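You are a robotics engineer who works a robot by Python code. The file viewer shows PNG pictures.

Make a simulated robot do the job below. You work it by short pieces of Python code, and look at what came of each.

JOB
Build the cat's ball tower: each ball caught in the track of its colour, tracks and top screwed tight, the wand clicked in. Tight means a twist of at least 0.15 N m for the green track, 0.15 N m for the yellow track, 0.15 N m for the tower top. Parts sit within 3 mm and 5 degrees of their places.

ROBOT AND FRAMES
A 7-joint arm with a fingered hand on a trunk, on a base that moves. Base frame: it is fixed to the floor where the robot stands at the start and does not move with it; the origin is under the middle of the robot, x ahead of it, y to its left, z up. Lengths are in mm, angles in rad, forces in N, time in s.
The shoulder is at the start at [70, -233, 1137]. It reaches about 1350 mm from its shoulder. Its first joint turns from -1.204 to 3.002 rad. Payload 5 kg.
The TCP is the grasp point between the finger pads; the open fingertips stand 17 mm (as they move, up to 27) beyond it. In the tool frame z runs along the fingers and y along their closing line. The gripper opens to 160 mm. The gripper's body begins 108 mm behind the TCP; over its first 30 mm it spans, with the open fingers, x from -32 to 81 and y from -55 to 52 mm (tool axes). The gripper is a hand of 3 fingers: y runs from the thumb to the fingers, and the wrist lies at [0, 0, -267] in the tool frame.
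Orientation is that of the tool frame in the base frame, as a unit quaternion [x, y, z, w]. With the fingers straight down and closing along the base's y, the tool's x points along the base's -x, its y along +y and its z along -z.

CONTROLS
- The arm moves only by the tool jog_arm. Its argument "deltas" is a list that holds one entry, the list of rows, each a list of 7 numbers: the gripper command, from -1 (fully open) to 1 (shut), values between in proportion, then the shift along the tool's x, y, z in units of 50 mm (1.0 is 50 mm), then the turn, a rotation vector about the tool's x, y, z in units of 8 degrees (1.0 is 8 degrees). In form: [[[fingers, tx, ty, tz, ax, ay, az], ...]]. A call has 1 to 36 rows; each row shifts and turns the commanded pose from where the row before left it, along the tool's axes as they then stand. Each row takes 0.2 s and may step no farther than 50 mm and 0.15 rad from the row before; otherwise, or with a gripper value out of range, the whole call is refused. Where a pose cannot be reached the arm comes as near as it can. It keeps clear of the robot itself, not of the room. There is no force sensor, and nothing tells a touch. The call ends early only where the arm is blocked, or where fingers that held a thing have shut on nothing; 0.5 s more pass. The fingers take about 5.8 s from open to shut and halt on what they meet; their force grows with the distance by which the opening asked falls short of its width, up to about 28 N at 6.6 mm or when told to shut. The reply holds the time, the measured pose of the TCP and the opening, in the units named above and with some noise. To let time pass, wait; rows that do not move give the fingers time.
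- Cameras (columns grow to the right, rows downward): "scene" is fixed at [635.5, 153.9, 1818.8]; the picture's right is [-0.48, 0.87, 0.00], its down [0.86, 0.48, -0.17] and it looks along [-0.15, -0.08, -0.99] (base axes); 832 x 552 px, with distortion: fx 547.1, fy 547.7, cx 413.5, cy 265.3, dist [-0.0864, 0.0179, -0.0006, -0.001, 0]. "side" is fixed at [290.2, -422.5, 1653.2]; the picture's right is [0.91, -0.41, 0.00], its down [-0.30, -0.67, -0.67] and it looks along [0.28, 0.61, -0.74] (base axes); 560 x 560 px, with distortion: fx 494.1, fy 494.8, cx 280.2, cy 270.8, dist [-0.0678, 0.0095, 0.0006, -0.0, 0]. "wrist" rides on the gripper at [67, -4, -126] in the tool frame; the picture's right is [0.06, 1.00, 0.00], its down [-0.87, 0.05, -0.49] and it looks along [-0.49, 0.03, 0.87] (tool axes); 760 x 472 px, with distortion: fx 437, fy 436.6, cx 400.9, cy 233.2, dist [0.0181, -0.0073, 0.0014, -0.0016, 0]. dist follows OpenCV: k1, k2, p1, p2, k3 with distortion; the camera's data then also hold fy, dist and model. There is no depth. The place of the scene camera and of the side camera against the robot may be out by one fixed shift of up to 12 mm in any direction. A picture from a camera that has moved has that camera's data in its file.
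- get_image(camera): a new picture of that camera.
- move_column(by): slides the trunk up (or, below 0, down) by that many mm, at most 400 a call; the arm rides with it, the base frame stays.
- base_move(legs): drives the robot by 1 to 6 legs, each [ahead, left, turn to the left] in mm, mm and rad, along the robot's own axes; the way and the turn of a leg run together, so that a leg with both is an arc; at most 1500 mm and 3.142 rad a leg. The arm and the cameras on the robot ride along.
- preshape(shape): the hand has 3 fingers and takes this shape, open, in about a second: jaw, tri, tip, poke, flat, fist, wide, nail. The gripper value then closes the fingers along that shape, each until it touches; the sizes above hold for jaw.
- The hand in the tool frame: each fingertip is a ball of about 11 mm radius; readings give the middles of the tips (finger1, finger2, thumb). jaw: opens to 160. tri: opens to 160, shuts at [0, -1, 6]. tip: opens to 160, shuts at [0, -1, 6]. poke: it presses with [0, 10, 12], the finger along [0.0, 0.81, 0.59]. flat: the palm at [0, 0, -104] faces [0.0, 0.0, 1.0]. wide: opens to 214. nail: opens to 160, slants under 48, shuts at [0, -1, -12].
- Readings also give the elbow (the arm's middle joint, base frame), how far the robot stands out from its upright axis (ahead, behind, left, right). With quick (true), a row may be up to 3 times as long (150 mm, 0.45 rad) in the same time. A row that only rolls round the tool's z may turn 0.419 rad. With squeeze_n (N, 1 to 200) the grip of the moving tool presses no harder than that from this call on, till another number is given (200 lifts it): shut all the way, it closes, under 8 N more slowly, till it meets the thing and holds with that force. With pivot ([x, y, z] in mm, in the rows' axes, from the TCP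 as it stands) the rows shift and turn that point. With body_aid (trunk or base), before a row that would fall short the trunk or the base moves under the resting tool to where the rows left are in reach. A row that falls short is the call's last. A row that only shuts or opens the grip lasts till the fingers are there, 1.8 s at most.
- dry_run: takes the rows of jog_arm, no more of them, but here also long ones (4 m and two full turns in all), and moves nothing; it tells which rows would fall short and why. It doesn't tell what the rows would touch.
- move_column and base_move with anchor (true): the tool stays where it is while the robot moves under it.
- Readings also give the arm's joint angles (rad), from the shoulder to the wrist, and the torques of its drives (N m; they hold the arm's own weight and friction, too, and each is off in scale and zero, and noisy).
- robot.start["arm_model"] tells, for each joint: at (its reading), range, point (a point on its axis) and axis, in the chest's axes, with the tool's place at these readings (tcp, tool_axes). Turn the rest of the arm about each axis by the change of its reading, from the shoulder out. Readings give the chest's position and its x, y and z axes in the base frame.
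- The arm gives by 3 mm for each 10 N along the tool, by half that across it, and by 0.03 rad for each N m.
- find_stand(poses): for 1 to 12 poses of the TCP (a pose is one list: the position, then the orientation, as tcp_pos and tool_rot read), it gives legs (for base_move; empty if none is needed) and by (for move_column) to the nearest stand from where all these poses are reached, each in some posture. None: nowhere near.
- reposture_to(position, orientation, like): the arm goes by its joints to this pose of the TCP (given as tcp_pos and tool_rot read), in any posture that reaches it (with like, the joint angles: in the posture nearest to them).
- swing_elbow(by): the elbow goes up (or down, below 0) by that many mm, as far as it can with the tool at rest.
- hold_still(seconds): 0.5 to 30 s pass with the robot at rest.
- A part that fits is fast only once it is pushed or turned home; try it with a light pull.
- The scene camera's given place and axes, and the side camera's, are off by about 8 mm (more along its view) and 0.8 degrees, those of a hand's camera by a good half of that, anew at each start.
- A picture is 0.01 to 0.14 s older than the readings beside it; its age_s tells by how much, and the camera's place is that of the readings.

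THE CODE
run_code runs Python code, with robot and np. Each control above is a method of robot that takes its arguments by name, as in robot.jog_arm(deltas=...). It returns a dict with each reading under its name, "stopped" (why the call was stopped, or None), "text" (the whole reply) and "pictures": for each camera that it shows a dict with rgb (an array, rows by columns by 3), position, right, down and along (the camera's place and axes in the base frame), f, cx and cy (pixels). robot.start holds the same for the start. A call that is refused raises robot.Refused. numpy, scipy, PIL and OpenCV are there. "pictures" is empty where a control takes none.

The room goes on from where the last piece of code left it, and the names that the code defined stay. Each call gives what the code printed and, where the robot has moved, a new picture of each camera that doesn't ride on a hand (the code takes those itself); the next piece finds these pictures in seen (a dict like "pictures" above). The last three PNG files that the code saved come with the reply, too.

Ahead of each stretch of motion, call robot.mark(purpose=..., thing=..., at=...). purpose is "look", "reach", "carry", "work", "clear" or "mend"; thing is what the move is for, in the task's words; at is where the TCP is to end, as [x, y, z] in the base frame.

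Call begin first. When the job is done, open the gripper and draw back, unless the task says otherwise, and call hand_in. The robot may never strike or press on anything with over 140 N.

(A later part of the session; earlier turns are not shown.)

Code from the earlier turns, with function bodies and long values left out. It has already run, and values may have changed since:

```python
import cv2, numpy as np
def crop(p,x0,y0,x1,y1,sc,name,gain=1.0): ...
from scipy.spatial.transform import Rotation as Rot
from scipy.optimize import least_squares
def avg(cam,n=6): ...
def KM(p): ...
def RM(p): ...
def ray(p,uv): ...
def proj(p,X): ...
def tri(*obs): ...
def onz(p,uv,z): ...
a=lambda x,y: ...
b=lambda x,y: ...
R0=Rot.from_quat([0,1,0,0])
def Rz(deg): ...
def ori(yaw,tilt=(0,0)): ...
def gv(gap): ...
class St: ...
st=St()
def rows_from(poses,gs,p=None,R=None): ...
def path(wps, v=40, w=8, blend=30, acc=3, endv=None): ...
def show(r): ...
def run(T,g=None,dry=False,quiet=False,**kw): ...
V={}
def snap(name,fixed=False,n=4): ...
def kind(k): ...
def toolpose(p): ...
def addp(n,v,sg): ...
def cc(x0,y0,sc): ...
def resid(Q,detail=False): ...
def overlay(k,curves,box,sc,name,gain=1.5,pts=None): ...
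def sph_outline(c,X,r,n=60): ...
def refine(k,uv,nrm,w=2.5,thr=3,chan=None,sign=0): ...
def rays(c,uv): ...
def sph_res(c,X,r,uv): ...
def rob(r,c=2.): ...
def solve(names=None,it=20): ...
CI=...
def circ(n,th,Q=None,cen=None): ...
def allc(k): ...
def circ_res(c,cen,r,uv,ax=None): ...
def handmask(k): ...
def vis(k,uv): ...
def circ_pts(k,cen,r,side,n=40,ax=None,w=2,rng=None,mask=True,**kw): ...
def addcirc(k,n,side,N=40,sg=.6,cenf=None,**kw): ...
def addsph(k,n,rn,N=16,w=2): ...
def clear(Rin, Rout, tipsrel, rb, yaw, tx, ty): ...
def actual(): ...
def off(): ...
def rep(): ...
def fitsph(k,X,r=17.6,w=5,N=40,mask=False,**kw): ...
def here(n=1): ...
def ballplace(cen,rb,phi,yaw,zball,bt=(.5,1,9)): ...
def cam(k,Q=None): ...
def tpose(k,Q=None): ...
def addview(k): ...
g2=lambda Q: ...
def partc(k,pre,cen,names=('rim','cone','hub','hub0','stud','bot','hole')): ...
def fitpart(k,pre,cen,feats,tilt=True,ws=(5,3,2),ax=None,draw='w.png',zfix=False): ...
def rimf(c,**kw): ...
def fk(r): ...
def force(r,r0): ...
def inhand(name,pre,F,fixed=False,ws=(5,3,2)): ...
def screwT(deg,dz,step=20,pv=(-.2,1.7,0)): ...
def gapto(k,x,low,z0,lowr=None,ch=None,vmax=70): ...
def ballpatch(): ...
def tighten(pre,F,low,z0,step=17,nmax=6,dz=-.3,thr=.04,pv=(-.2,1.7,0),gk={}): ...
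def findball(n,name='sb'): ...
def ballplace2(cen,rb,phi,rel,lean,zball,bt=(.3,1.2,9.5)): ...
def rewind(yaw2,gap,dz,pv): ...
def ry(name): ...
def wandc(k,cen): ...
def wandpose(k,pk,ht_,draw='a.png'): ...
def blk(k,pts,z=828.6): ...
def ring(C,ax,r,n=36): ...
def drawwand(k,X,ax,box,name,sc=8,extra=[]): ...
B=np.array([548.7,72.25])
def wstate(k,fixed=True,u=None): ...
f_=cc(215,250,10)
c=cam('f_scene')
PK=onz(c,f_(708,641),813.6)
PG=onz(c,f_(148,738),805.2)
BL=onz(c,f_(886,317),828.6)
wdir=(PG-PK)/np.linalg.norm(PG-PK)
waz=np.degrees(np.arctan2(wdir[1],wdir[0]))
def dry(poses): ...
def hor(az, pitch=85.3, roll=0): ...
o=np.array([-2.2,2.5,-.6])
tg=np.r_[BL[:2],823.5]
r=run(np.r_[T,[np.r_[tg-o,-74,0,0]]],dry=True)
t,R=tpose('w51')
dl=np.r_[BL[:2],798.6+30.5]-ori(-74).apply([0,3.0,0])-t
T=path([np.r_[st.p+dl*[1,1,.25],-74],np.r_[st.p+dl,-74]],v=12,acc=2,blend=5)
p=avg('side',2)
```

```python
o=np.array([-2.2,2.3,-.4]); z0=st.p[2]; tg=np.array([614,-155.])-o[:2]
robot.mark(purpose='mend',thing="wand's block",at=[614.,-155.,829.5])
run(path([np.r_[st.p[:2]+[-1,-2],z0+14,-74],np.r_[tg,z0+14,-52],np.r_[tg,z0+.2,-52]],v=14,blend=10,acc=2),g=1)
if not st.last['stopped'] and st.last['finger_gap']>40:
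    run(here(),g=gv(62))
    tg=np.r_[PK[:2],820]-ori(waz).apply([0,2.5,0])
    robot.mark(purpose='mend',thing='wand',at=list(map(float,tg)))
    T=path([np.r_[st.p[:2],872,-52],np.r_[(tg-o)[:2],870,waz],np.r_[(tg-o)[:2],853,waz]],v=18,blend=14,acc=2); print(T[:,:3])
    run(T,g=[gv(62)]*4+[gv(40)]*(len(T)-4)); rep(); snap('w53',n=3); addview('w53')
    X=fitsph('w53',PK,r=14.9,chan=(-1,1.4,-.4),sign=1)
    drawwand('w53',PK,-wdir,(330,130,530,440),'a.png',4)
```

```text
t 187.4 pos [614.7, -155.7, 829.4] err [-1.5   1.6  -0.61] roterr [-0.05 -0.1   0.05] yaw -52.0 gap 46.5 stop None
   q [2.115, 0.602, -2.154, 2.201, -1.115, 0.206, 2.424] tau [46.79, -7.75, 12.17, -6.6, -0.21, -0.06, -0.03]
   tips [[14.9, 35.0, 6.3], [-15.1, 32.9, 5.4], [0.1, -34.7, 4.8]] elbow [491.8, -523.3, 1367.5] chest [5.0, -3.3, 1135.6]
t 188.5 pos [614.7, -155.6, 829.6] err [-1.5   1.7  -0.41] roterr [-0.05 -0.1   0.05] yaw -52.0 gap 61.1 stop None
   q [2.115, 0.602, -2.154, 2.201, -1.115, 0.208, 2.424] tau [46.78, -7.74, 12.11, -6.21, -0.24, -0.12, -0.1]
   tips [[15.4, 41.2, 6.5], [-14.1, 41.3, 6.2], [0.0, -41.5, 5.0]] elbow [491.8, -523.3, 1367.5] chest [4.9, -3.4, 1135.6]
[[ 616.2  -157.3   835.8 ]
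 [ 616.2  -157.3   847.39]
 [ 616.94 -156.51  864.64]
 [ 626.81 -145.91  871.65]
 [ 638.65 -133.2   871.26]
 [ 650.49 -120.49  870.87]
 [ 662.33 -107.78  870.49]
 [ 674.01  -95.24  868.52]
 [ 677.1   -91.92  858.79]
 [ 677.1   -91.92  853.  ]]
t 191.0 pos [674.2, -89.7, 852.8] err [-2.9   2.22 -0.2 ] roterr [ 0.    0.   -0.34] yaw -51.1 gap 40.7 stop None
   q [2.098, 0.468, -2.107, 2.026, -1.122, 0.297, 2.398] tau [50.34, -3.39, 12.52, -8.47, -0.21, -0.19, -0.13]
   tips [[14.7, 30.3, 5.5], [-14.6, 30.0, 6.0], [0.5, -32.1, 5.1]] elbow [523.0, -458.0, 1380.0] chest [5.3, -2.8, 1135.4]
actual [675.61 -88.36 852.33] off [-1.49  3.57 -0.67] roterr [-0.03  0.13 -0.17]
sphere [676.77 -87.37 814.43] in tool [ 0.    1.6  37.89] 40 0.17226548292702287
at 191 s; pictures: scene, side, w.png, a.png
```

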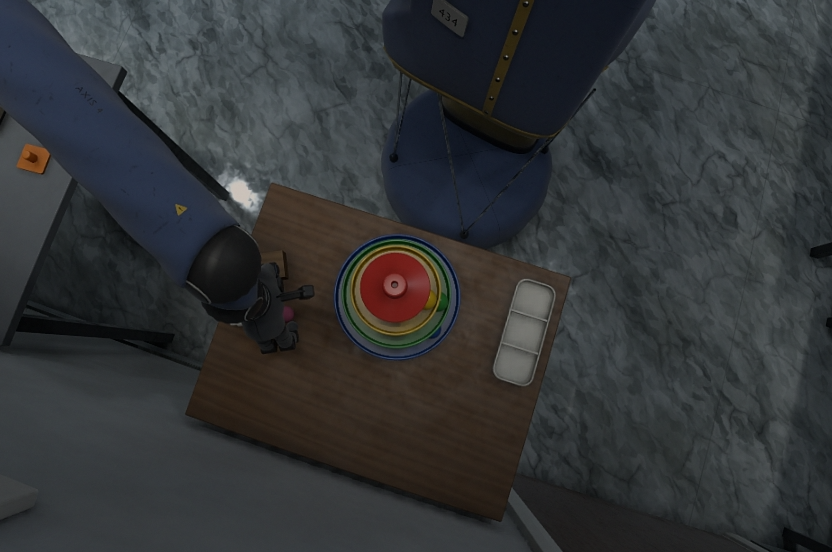

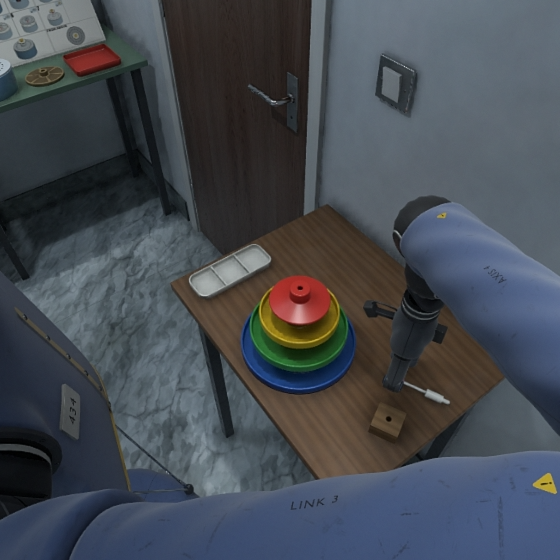

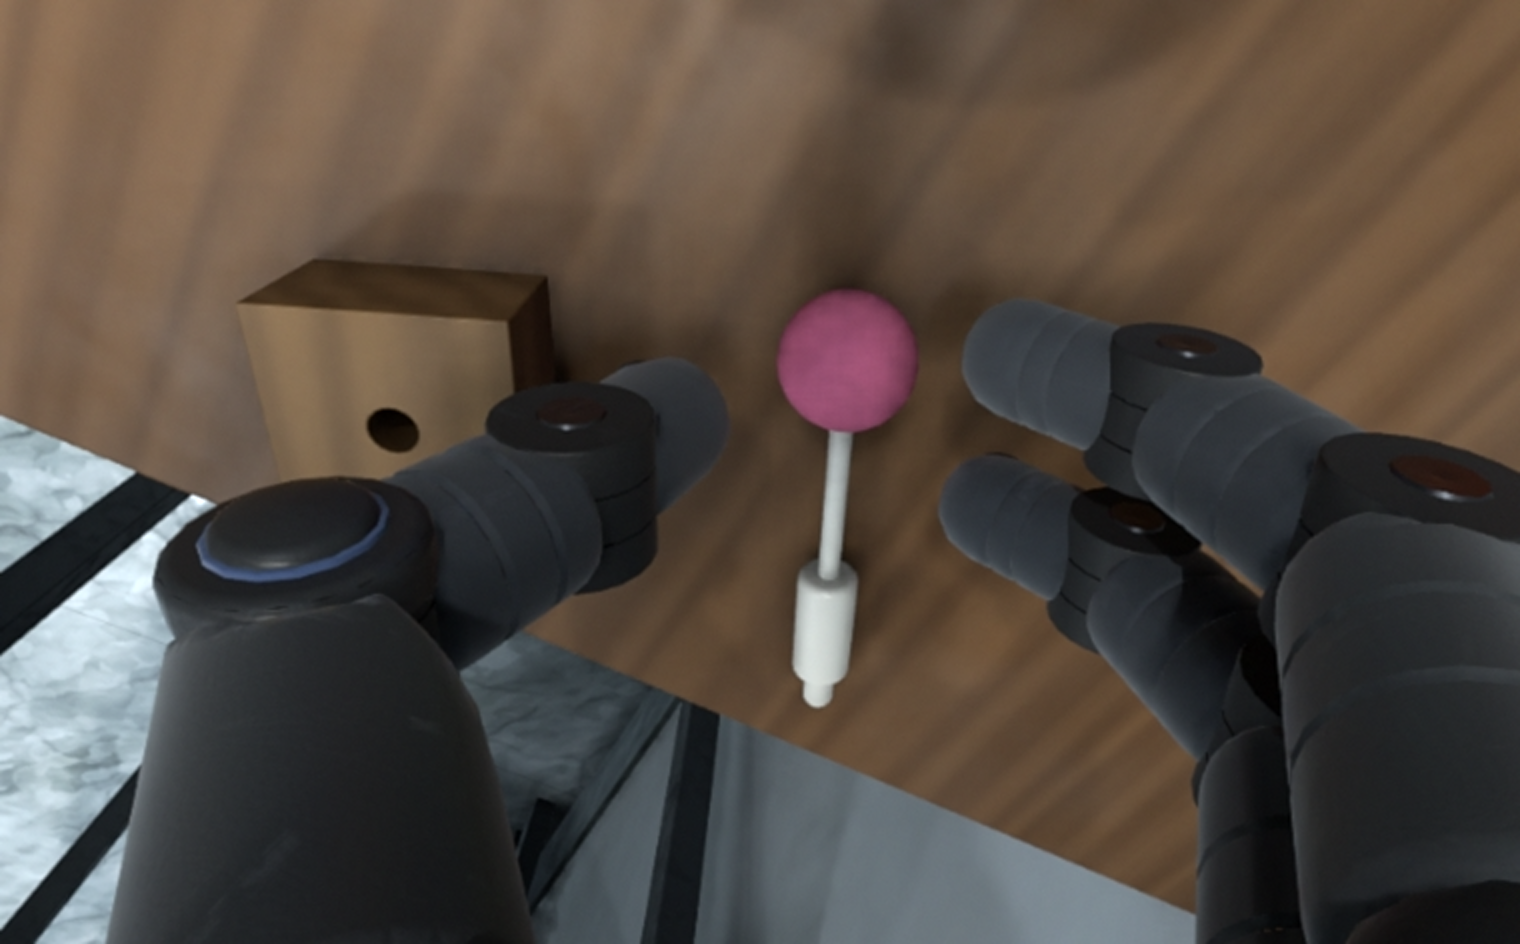

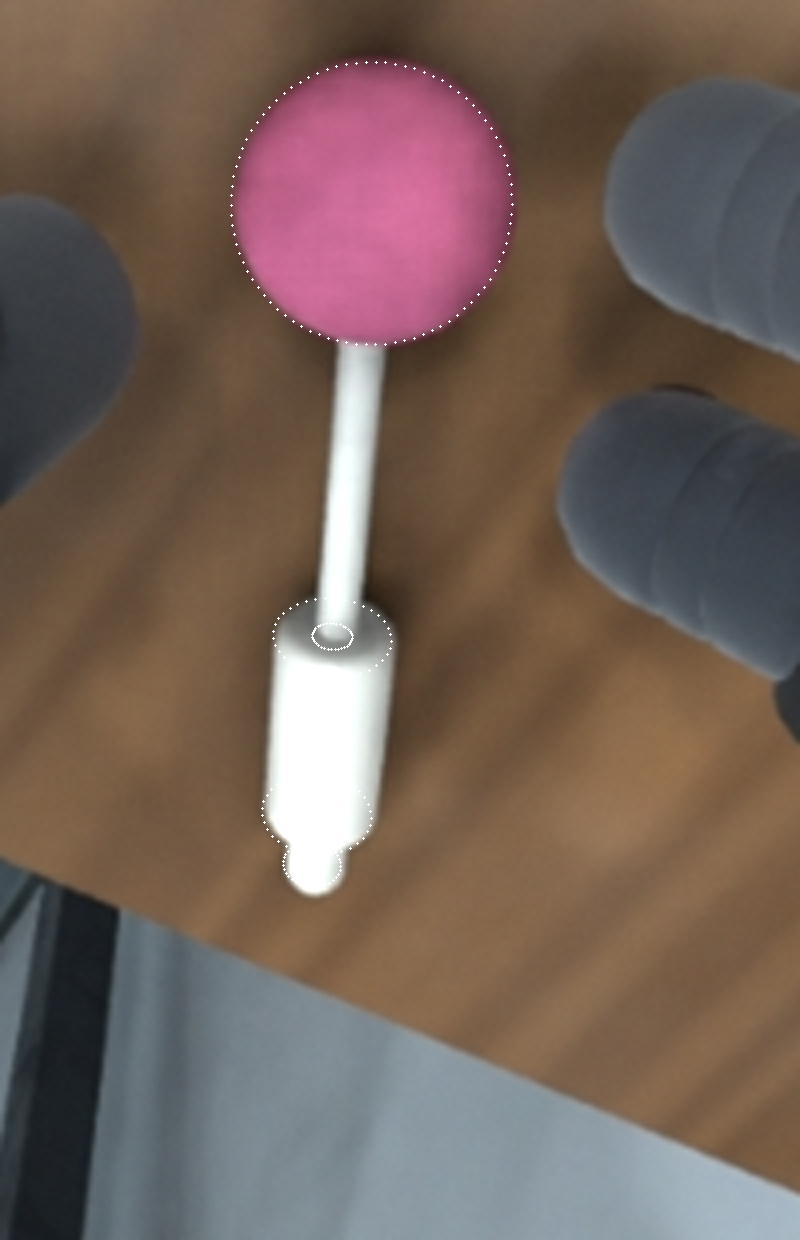

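```python
t,R=tpose('w53'); dl=R@np.array([-.1,1.6-2.3,38.3-6.2]); print(dl)
run(path([np.r_[st.p+dl*[1,1,.3],waz],np.r_[st.p+dl,waz]],v=12,acc=2,blend=5),g=gv(32)); rep()
snap('w54',n=2); addview('w54'); t,R=toolpose(V['w54']); X=fitsph('w54',t+R@[0,2.3,6.2],r=14.9,chan=(-1,1.4,-.4),sign=1); e=R.T@(X-t)
if np.abs(e-[0,2.3,6]).max()<2.2:
    run(here(),g=1,squeeze_n=16); snap('w55',n=3); addview('w55'); X=fitsph('w55',X,r=14.9,chan=(-1,1.4,-.4),sign=1)
```

```text
[ -0.55  -0.53 -32.1 ]
t 192.5 pos [675.0, -89.7, 820.4] err [-1.55  2.76 -0.5 ] roterr [-0.1   0.05 -0.34] yaw -51.1 gap 33.3 stop None
   q [2.058, 0.461, -2.128, 2.025, -1.098, 0.248, 2.4] tau [52.52, -2.83, 12.97, -6.45, -0.19, -0.27, -0.12]
   tips [[14.5, 27.1, 6.2], [-15.8, 27.2, 5.8], [-0.2, -28.1, 5.3]] elbow [535.5, -452.6, 1362.0] chest [5.3, -4.1, 1136.9]
actual [675.43 -89.02 819.5 ] off [-1.12  3.44 -1.4 ] roterr [-0.12  0.13 -0.26]
sphere [676.86 -87.21 814.1 ] in tool [0.51 2.26 5.4 ] 40 0.2562395988843269
t 193.8 pos [675.7, -90.2, 820.3] err [-0.85  2.26 -0.6 ] roterr [-0.1   0.05 -0.34] yaw -51.1 gap 21.9 stop None
   q [2.059, 0.461, -2.128, 2.026, -1.096, 0.248, 2.4] tau [51.58, -4.17, 12.71, -7.26, -0.32, -0.07, -0.12]
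   tips [[14.7, 20.6, 5.8], [-15.6, 19.5, 6.2], [0.4, -21.6, 4.4]] elbow [536.2, -455.4, 1363.7] chest [5.3, -4.2, 1136.9]
sphere [676.64 -87.79 814.67] in tool [0.28 2.31 4.9 ] 34 0.4651898327437131
at 194 s; pictures: scene, side, w.png
```

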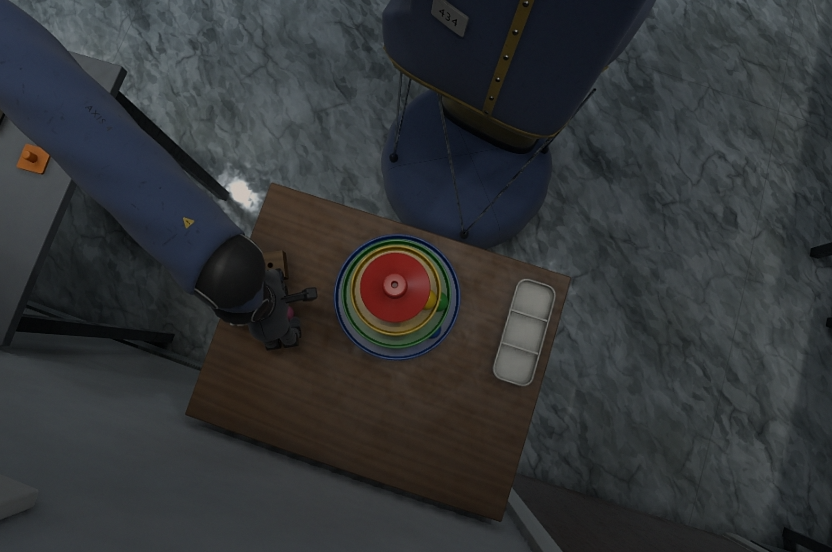

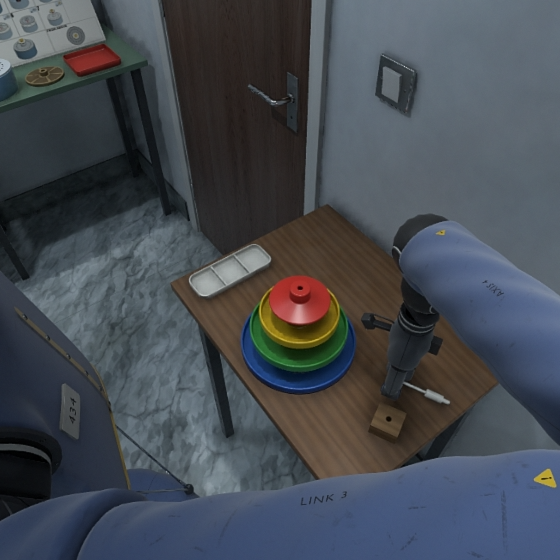

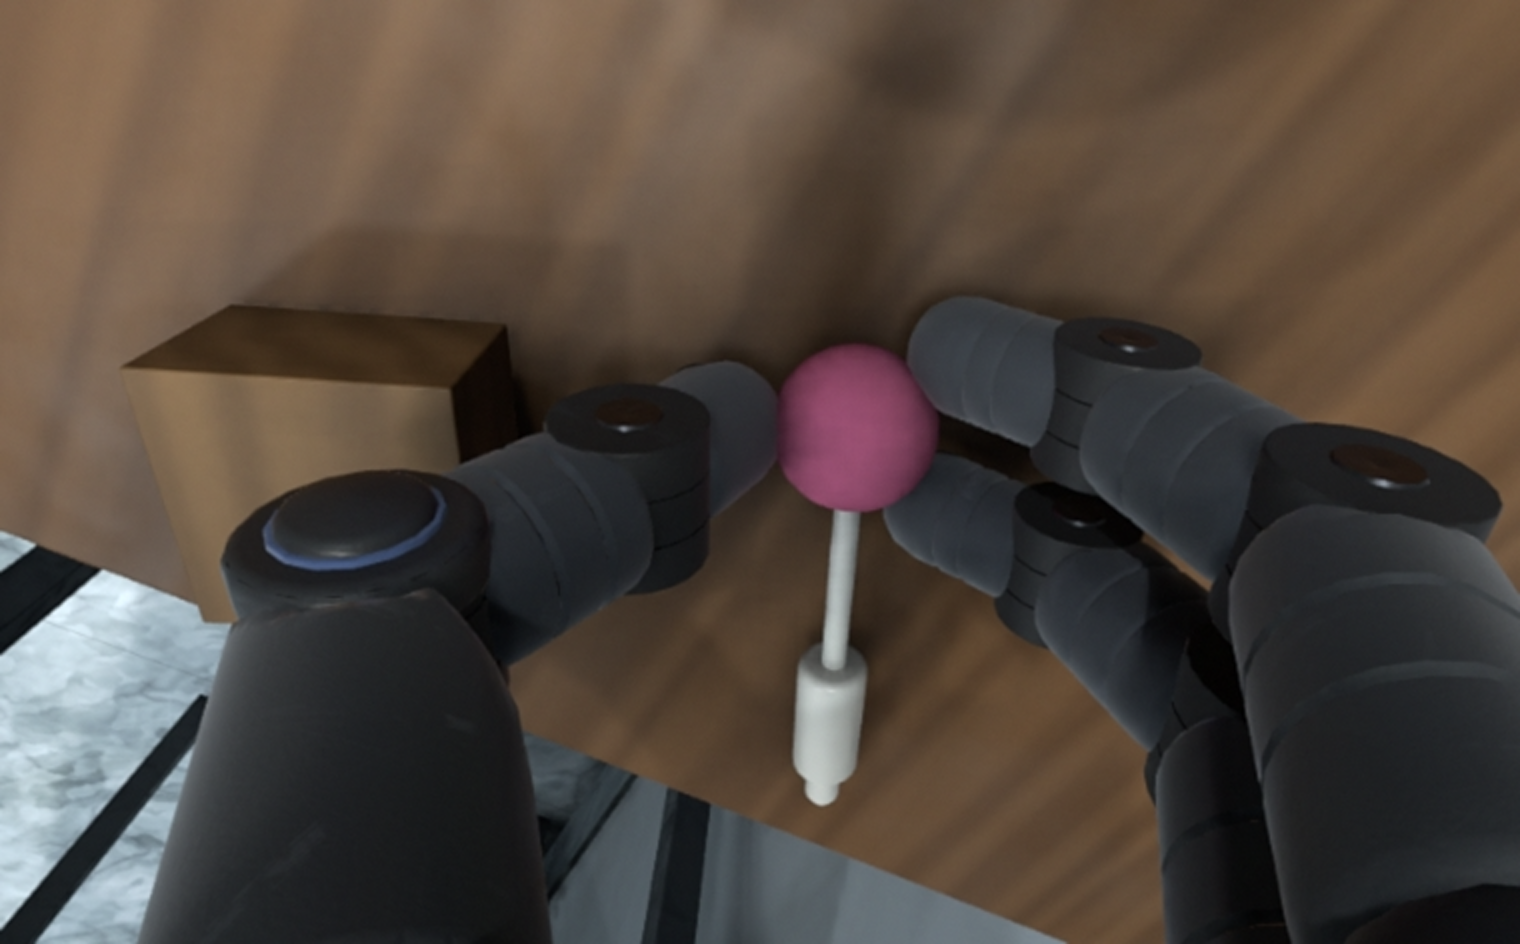

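```python
WD=np.array([60.,92.,106.,7.5,4.,2.5])
def sdf(Q,X,d,W):
    v=Q-X; s_=v@d; r=np.linalg.norm(v-s_[...,None]*d,axis=-1)
    def cyl(a,b_,R_,f):
        q1=np.abs(s_-(a+b_)/2)-((b_-a)/2-f); q2=r-(R_-f); return np.hypot(np.maximum(q1,0),np.maximum(q2,0))+np.minimum(np.maximum(q1,q2),0)-f
    return np.minimum(np.minimum(cyl(W[0],W[1],W[3],1.),cyl(W[1]-5,W[2],W[4],1.8)),cyl(0,W[0]+5,W[5],.1))
def whitepts(k,X,d,smin=22,smax=120):
    c=cam(k); im=V[k]['rgb'].astype(np.float32); mn=cv2.resize(im.min(2),None,fx=4,fy=4,interpolation=cv2.INTER_CUBIC)
    u0,u1,uc=((proj(c,[X+smin*d,X+smax*d,X+78*d])+.5)*4-.5).astype(int)
    roi=np.zeros(mn.shape,np.uint8); cv2.line(roi,tuple(map(int,u0)),tuple(map(int,u1)),1,260); roi[:u0[1]]=0
    hi=np.percentile(mn[roi>0],93); lo=np.percentile(mn[roi>0],30); m=((mn>lo+(hi-lo)*.38)&(roi>0)).astype(np.uint8)
    cs=max(cv2.findContours(m,cv2.RETR_EXTERNAL,cv2.CHAIN_APPROX_NONE)[0],key=cv2.contourArea)[:,0].astype(float)
    cs=cs[(cs[:,1]>u0[1]+8)&(cs[:,1]<u1[1])][::6]; return (cs+.5)/4-.5
def silres(c,uv,X,d,W):
    D=rays(c,uv); tt=np.arange(130,290,.5); return sdf(c['position']+D[:,None]*tt[None,:,None],X,d,W).min(1)
def pinkfit(k,X):
    c=cam(k)
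    for w in(5,3,2):
        uv=sph_outline(c,X,15.,48); e=refine(k,uv,uv-uv.mean(0),w=w,chan=(-1,1.4,-.4),sign=1,thr=2)
        X=least_squares(lambda x:sph_res(c,x,14.95,e),X,loss='cauchy',f_scale=.25).x
    return X
def wfit(k,pt,dt,smax=120,draw='a.png'):
    t,R=tpose(k); c=cam(k); X=pinkfit(k,t+R@pt); uv=whitepts(k,X,R@dt,smax=smax)
    D=lambda y:R@(np.r_[-1,y[:2]]/np.linalg.norm(np.r_[-1,y[:2]]))
    s_=least_squares(lambda y:silres(c,uv,X,D(y),WD)-y[2],np.r_[dt[1:]/-dt[0],0],loss='soft_l1',f_scale=.15,diff_step=None); d=D(s_.x)
    print(k,'pink tool',R.T@(X-t),'dir tool deg',np.degrees(R.T@d)[1:],'world deg',np.degrees(d[:2]),'pink',X,'tip',X+WD[2]*d,'rms %.2f'%np.sqrt((s_.fun**2).mean()),s_.x[2])
    if draw: overlay(k,[sph_outline(c,X,15,90)]+[proj(c,ring(X+d*L,d,r)) for L,r in((WD[0],7.5),(WD[1],7.5),(WD[2]-1,3.5))],(330,150,530,472),4,draw,1.5,pts=[uv[::3]])
    return X,d,R.T@(X-t),R.T@d
for k in('w53','w54'):
    c=cam(k); X=pinkfit(k,PK+[0,.7,0]); uv=whitepts(k,X,wdir); sl=np.arcsin(7.5/91)
    D=lambda a_:np.array([np.cos(a_)*np.cos(sl),np.sin(a_)*np.cos(sl),-np.sin(sl)])
    s_=least_squares(lambda y:silres(c,uv,X,D(y[0]),y[1:]),np.r_[np.radians(waz),WD],loss='soft_l1',f_scale=.15); print(k,X,np.degrees(s_.x[0]),s_.x[1:],np.sqrt((s_.fun**2).mean()))
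WD=s_.x[1:]
X,d,pt,dt=wfit('w55',np.array([.2,2.3,5.5]),np.array([-1,0,.082]))
def posefor(az,pt,dt,Xp):
    Rn=hor(az,90); a0=Rn.apply(dt); rv=np.cross(a0,[0,0,-1.]); Rn=Rot.from_rotvec(rv/np.linalg.norm(rv)*np.arcsin(np.linalg.norm(rv)))*Rn
    return topose(Xp-Rn.apply(pt),Rn,az-180)
def topose(p,Rn,y0):
    z=Rn.apply([0,0,1.]); rv=np.cross([0,0,-1.],z); rv=rv/np.linalg.norm(rv)*np.arccos(-z[2]); y=np.degrees((Rot.from_rotvec(-rv)*Rn*R0.inv()).as_rotvec()[2]); y+=360*round((y0-y)/360)
    return np.r_[p,y,np.degrees(rv[:2])]
o=np.array([-2,2.5,-.6,0,0,0]); tg=posefor(105,pt,dt,np.r_[B,974.8+WD[2]+22]); print(tg)
t0=np.array([-np.sin(np.radians(waz)),np.cos(np.radians(waz))])
T=path([np.r_[st.p[:2],870,waz,0,0],np.r_[660,-70,1010,waz-8,t0*45],np.r_[600,10,1108,tg[3],tg[4:]*.96],tg-o],v=24,w=7,blend=35,acc=3)
r=run(np.r_[T,[tg-o-[0,0,45,0,0,0]]],dry=True)
print(np.array([q[:3]+ori(q[3],q[4:]).apply(pt+107*dt) for q in T]).round().T)
print(np.array([q[:3]+ori(q[3],q[4:]).apply([0,0,-330]) for q in T]).round().T)
```

```text
w53 [676.96 -87.56 813.82] -51.08912411064311 [ 66.02  92.53 105.25   7.41   4.02  -2.11] 0.6054650454055007
w54 [676.99 -87.35 813.69] -51.1792491841917 [ 67.38  92.74 105.1    7.39   4.09   2.45] 0.4493251862245132
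w55 pink tool [0.59 2.31 5.68] dir tool deg [0.6 4.6] world deg [ 36.12 -44.24] pink [676.79 -87.93 814.25] tip [ 743.03 -169.08  805.79] rms 0.41 -0.0061556357638428635
[ 547.94   66.14 1101.79  -75.58   82.48   22.14]
22 every row is in reach
fingertips at the last pose, as now bent (base frame): [[566.0, 79.0, 1071.0], [566.0, 76.0, 1041.0], [525.0, 65.0, 1056.0]]
[[ 746.  746.  745.  742.  736.  729.  721.  712.  702.  690.  677.  664.  651.  638.  625.  610.  593.  576.  563.  555.  551.]
 [-173. -173. -173. -171. -166. -161. -154. -146. -137. -124. -107.  -89.  -69.  -49.  -28.   -4.   20.   41.   55.   65.   70.]
 [ 813.  824.  841.  858.  869.  879.  889.  900.  912.  924.  935.  945.  955.  966.  978.  990.  997.  998.  997.  996.  995.]]
[[ 677.  677.  678.  691.  711.  732.  753.  772.  788.  793.  786.  769.  752.  734.  716.  696.  676.  659.  647.  639.  635.]
 [ -92.  -92.  -94. -110. -135. -161. -186. -209. -231. -252. -270. -284. -295. -303. -307. -305. -295. -279. -267. -258. -254.]
 [1157. 1169. 1186. 1209. 1227. 1239. 1246. 1249. 1248. 1244. 1237. 1228. 1217. 1203. 1187. 1168. 1152. 1141. 1135. 1131. 1129.]]
at 194 s; pictures: scene, side, a.png
```

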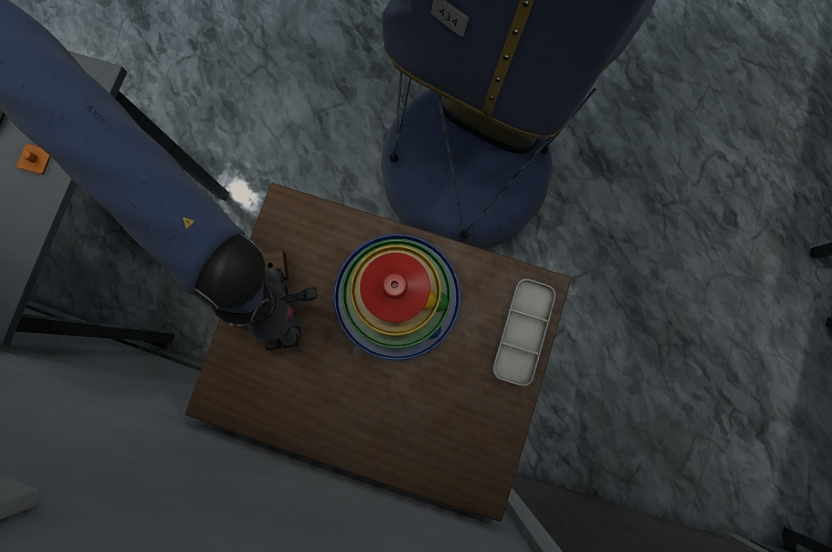

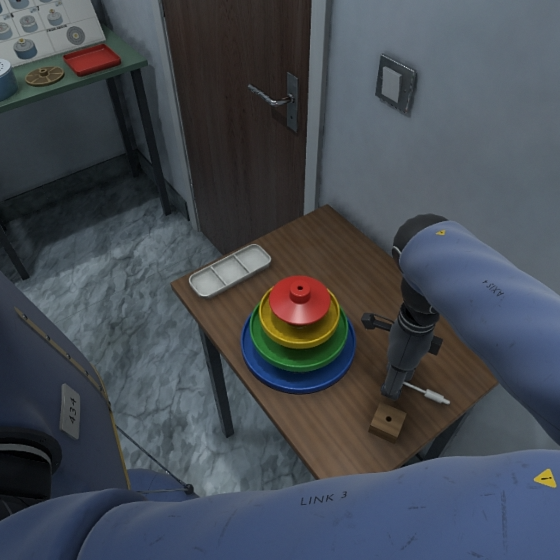

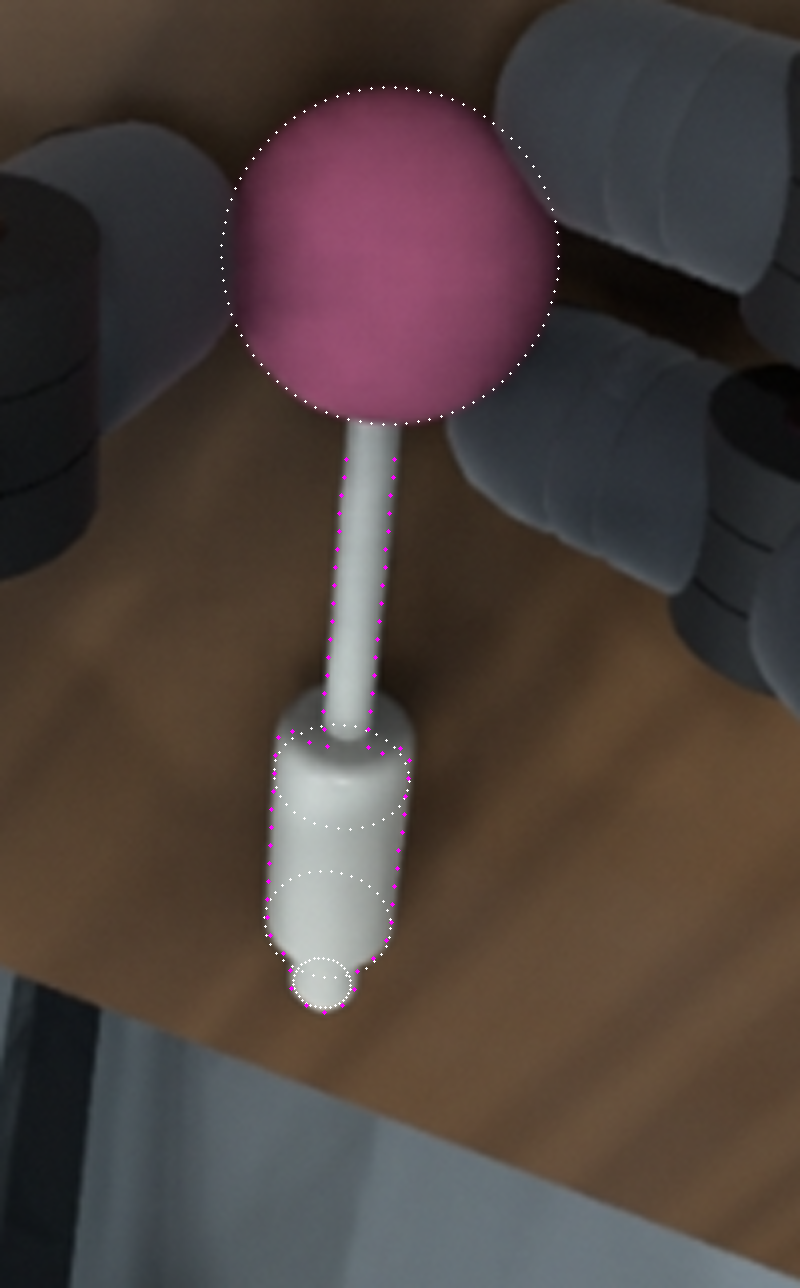

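```python
WD[0]=60.
_wp=whitepts
def whitepts(k,X,d,smin=22,smax=120):
    uv=_wp(k,X,d,smin,smax); v0,v1=proj(cam(k),[X+50*d,X+71*d])[:,1]; return uv[(uv[:,1]<v0)|(uv[:,1]>v1)]
wfit('w54',pt,dt,draw=None); X,d,pt,dt=wfit('w55',pt,dt,draw=None)
robot.mark(purpose='carry',thing='wand',at=[float(tg[0]),float(tg[1]),1067.])
r=run(path([np.r_[st.p[:2],870,waz,0,0],np.r_[660,-70,1010,waz-8,t0*45]],v=24,w=7,blend=35,acc=2),g=1)
snap('w56',n=2); addview('w56'); X,d,pt,dt=wfit('w56',pt,dt)
if not r['stopped'] and r['elbow'][2]>1150 and abs(dt[2]-.08)<.12 and abs(dt[1])<.12:
    tg=posefor(105,pt,dt,np.r_[B,974.8+WD[2]+22]); print(tg)
    run(path([np.r_[600,10,1108,tg[3],tg[4:]*.96],tg-o],v=24,w=7,blend=35,acc=2),g=1); rep(); rfree=st.last
    snap('w57',True,n=3); addview('w57'); X,d,pt,dt=wfit('w57',pt,dt)
```

```text
w54 pink tool [0.46 2.66 6.24] dir tool deg [0.19 4.71] world deg [ 35.79 -44.49] pink [676.99 -87.35 813.7 ] tip [ 742.65 -168.96  805.08] rms 0.07 -0.018057836779026174
w55 pink tool [0.59 2.31 5.68] dir tool deg [0.61 4.58] world deg [ 36.12 -44.24] pink [676.79 -87.93 814.25] tip [ 743.04 -169.07  805.82] rms 0.08 -0.02590404031185632
t 196.5 pos [657.7, -68.7, 1009.9] err [-2.3  1.3 -0.1] roterr [-0.08 -0.21 -0.07] yaw -59.1 gap 21.4 stop None
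   q [2.011, 0.728, -1.895, 1.824, -0.97, 0.986, 2.412] tau [50.7, -8.75, 16.09, -7.76, 0.96, 1.02, -0.16]
   tips [[14.7, 20.6, 5.8], [-14.4, 18.8, 6.7], [0.4, -21.6, 4.4]] elbow [476.9, -580.5, 1315.6] chest [5.7, -4.5, 1136.9]
w56 pink tool [0.87 2.43 5.35] dir tool deg [0.39 4.46] world deg [ 17.39 -33.63] pink [ 656.83  -62.79 1006.56] tip [ 688.74 -124.49  927.69] rms 0.19 -0.0817797343416121
[ 547.75   66.4  1101.46  -75.38   82.61   22.16]
t 199.4 pos [547.2, 66.2, 1102.4] err [-2.55  2.3   0.34] roterr [ 0.02 -0.05 -0.28] yaw -75.4 gap 21.4 stop None
   q [1.168, 0.887, -1.031, 2.229, -0.463, 0.534, 3.016] tau [42.2, 10.56, 15.26, 0.71, 2.77, 0.1, -0.07]
   tips [[14.7, 20.6, 5.8], [-14.4, 18.8, 6.7], [0.4, -21.6, 4.4]] elbow [426.6, -646.4, 1005.2] chest [4.3, -4.6, 1136.9]
actual [ 547.16   67.   1100.53] off [-2.59  3.1  -1.53] roterr [ 0.04 -0.24 -0.2 ]
w57 pink tool [0.96 2.42 5.02] dir tool deg [0.87 8.21] world deg [-0.26  3.81] pink [ 548.22   72.13 1102.02] tip [547.75  79.12 997.16] rms 5.17 -0.010323844771756527
at 199 s; pictures: scene, side, w.png, a.png
```

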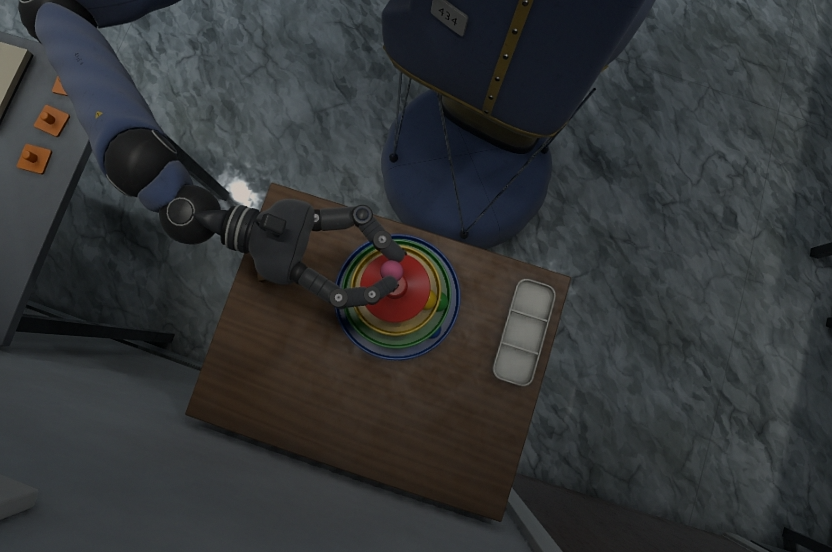

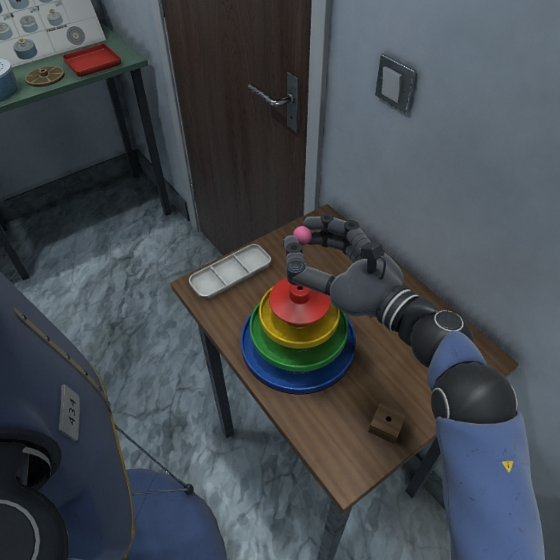

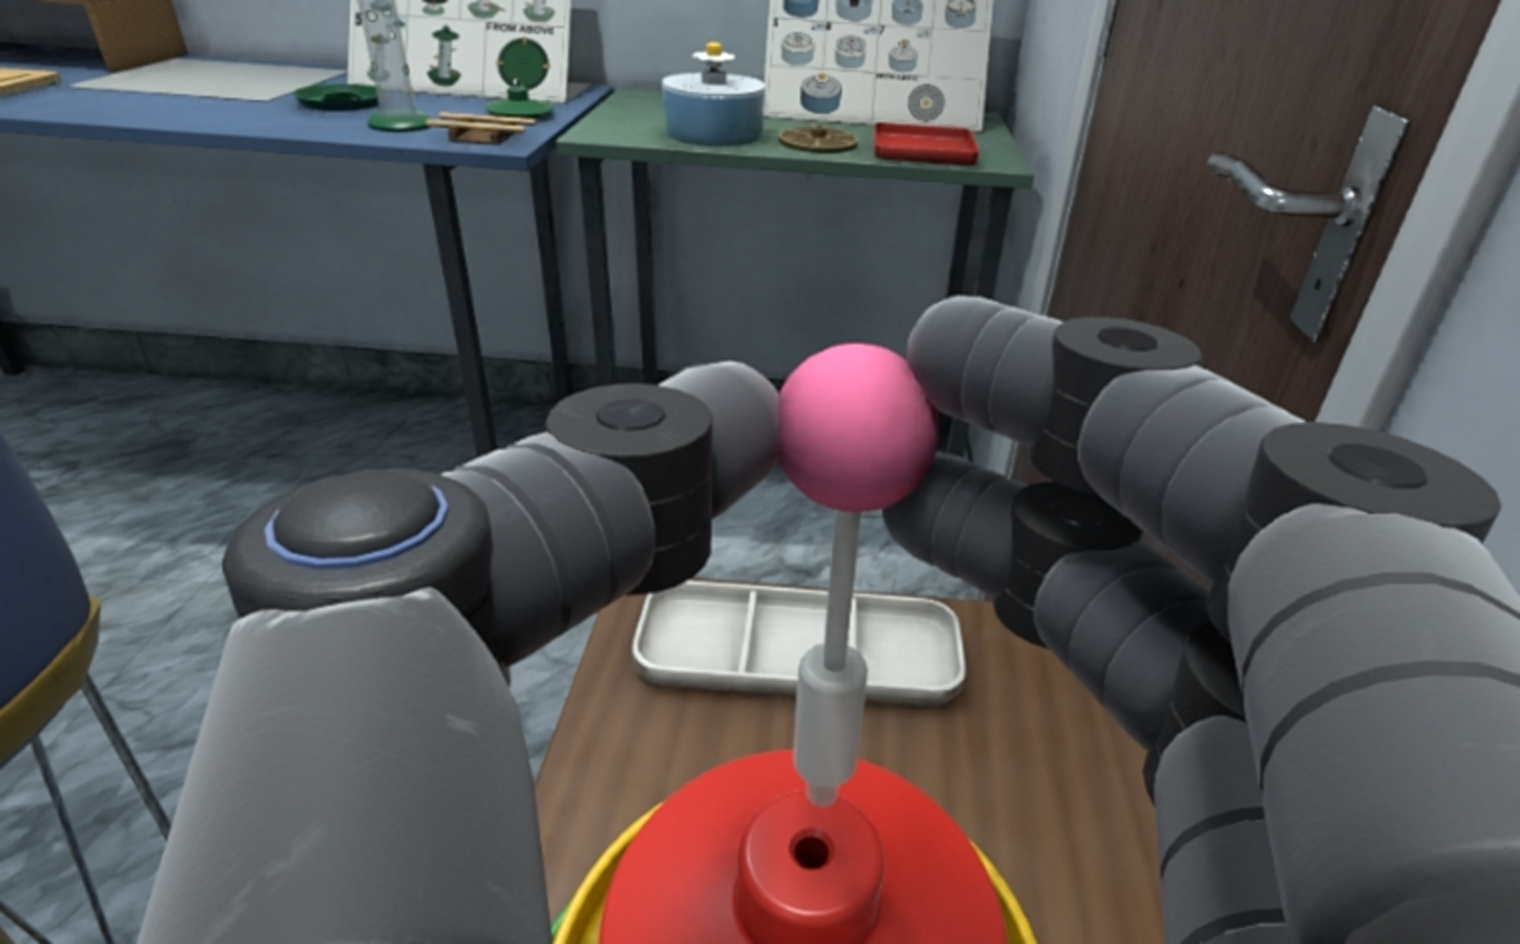

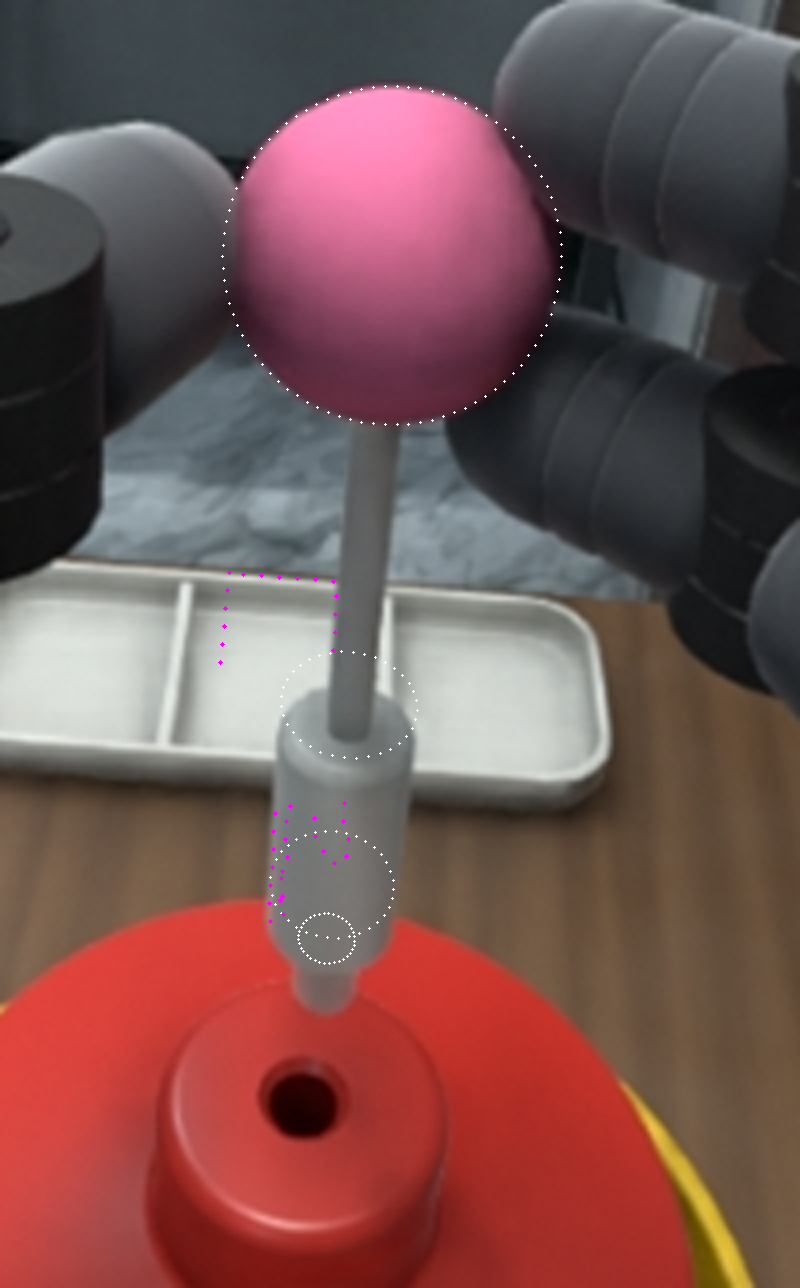

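```python
def whitepts(k,X,d,smin=78,smax=120):
    c=cam(k); im=cv2.resize(V[k]['rgb'].astype(np.float32),None,fx=4,fy=4,interpolation=cv2.INTER_CUBIC); f=im[...,2]-.25*im[...,0]
    u0,u1,uc=((proj(c,[X+78*d,X+smax*d,X+88*d])+.5)*4-.5).astype(int)
    roi=np.zeros(f.shape,np.uint8); cv2.line(roi,tuple(map(int,u0)),tuple(map(int,u1)),1,200); roi[:u0[1]]=0
    hi=np.median(f[uc[1]-20:uc[1]+20,uc[0]-30:uc[0]+30]); lo=np.percentile(f[roi>0],30); m=((f>lo+(hi-lo)*.42)&(roi>0)).astype(np.uint8)
    cs=max(cv2.findContours(m,cv2.RETR_EXTERNAL,cv2.CHAIN_APPROX_NONE)[0],key=cv2.contourArea)[:,0].astype(float)
    cs=cs[(cs[:,1]>u0[1]+8)&(cs[:,1]<u1[1])][::4]; return (cs+.5)/4-.5
dt=np.array([-.997,.008,.078]); X,d,pt,dt=wfit('w57',pt,dt)
CI['Rch']=('Rd',5.8,38); addp('Rch',[5.75,38.],1)
x=fitpart('w57','R',np.r_[B,936.8],[('rim','far',120,dict(chan=(-.5,1,0),sign=1,thr=8)),('hole','far',24,dict(sign=1,thr=2))],tilt=False,ws=(5,3,2))
ca=cc(330,150,4); print('hole by wrist',[onz(cam('w57'),ca(304,1097),z) for z in(974,975,976)])
def tsph(ks,X,r):
    for w in(3,2):
        E=[]
        for k in ks:
            uv=sph_outline(cam(k),X,r,32); E.append(refine(k,uv,uv-uv.mean(0),w=w,chan=(-1,1.4,-.4) if kind(k)=='side' else (0,0,-1),sign=1,thr=3))
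        s_=least_squares(lambda y:np.concatenate([sph_res(cam(k),y,r,e) for k,e in zip(ks,E)]),X,loss='cauchy',f_scale=.3); X=s_.x
    print('pink by fixed',X,[len(e) for e in E],np.sqrt((s_.fun**2).mean())); return X
tsph(['w57_scene','w57_side'],X,14.9)
def holec(k):
    u=proj(cam(k),np.r_[B,974.8])[0]; i=np.round(u).astype(int); im=V[k]['rgb'][i[1]-4:i[1]+5,i[0]-4:i[0]+5,0]; w=np.clip(np.percentile(im,70)*.85-im,0,None); g=np.mgrid[-4:5,-4:5]; return i+[(w*g[1]).sum()/w.sum(),(w*g[0]).sum()/w.sum()]
print('hole by fixed',tri((cam('w48_scene'),holec('w48_scene')),(cam('w48_side'),holec('w48_side'))),holec('w48_side'),holec('w57_side'))
for z in(700,750,800,850):
    A=onz(cam('S0'),(121,65),z);A2=onz(cam('S0'),(3,340),z); n=np.cross(A2-A,[0,0,1]); n/=np.linalg.norm(n); print(z,A,[round(float((onz(cam('w0'),u,z)-A)@n)) for u in((17,0),(110,185))])
print(st.last['text'].split('\n')[8])
run(path([np.r_[st.p+[0,0,-45],st.yaw,st.tilt]],v=5,acc=1),dry=True)
```

```text
w57 pink tool [0.97 2.43 5.  ] dir tool deg [0.98 9.25] world deg [-0.42  4.85] pink [ 548.24   72.12 1102.04] tip [547.47  81.02 997.32] rms 1.26 4.168882090939413
w57 R bottom [548.09  71.74 937.64] tilt deg [-0.  0.] in tool [-162.94    2.63   17.55] n [54, 12] rms 0.54
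hole by wrist [array([548.  ,  72.77, 974.  ]), array([548.1 ,  72.13, 975.  ]), array([548.2 ,  71.49, 976.  ])]
pink by fixed [ 549.1    73.79 1099.39] [23, 26] 0.5443045593499102
hole by fixed (array([548.22,  72.1 , 972.51]), [0.1, 0.1]) [299.67 287.63] [300.2  285.37]
700 [ 392.   -741.09  700.  ] [-2, 1]
750 [ 403.   -700.63  750.  ] [-2, 0]
800 [ 414.   -660.18  800.  ] [-3, -1]
850 [ 425.   -619.72  850.  ] [-4, -2]
elbow: [426.6, -646.4, 1005.2]
11 every row is in reach
fingertips at the last pose, as now bent (base frame): [[566.0, 80.0, 1070.0], [564.0, 77.0, 1040.0], [525.0, 66.0, 1056.0]]
at 199 s; pictures: scene, side, a.png, w.png
```

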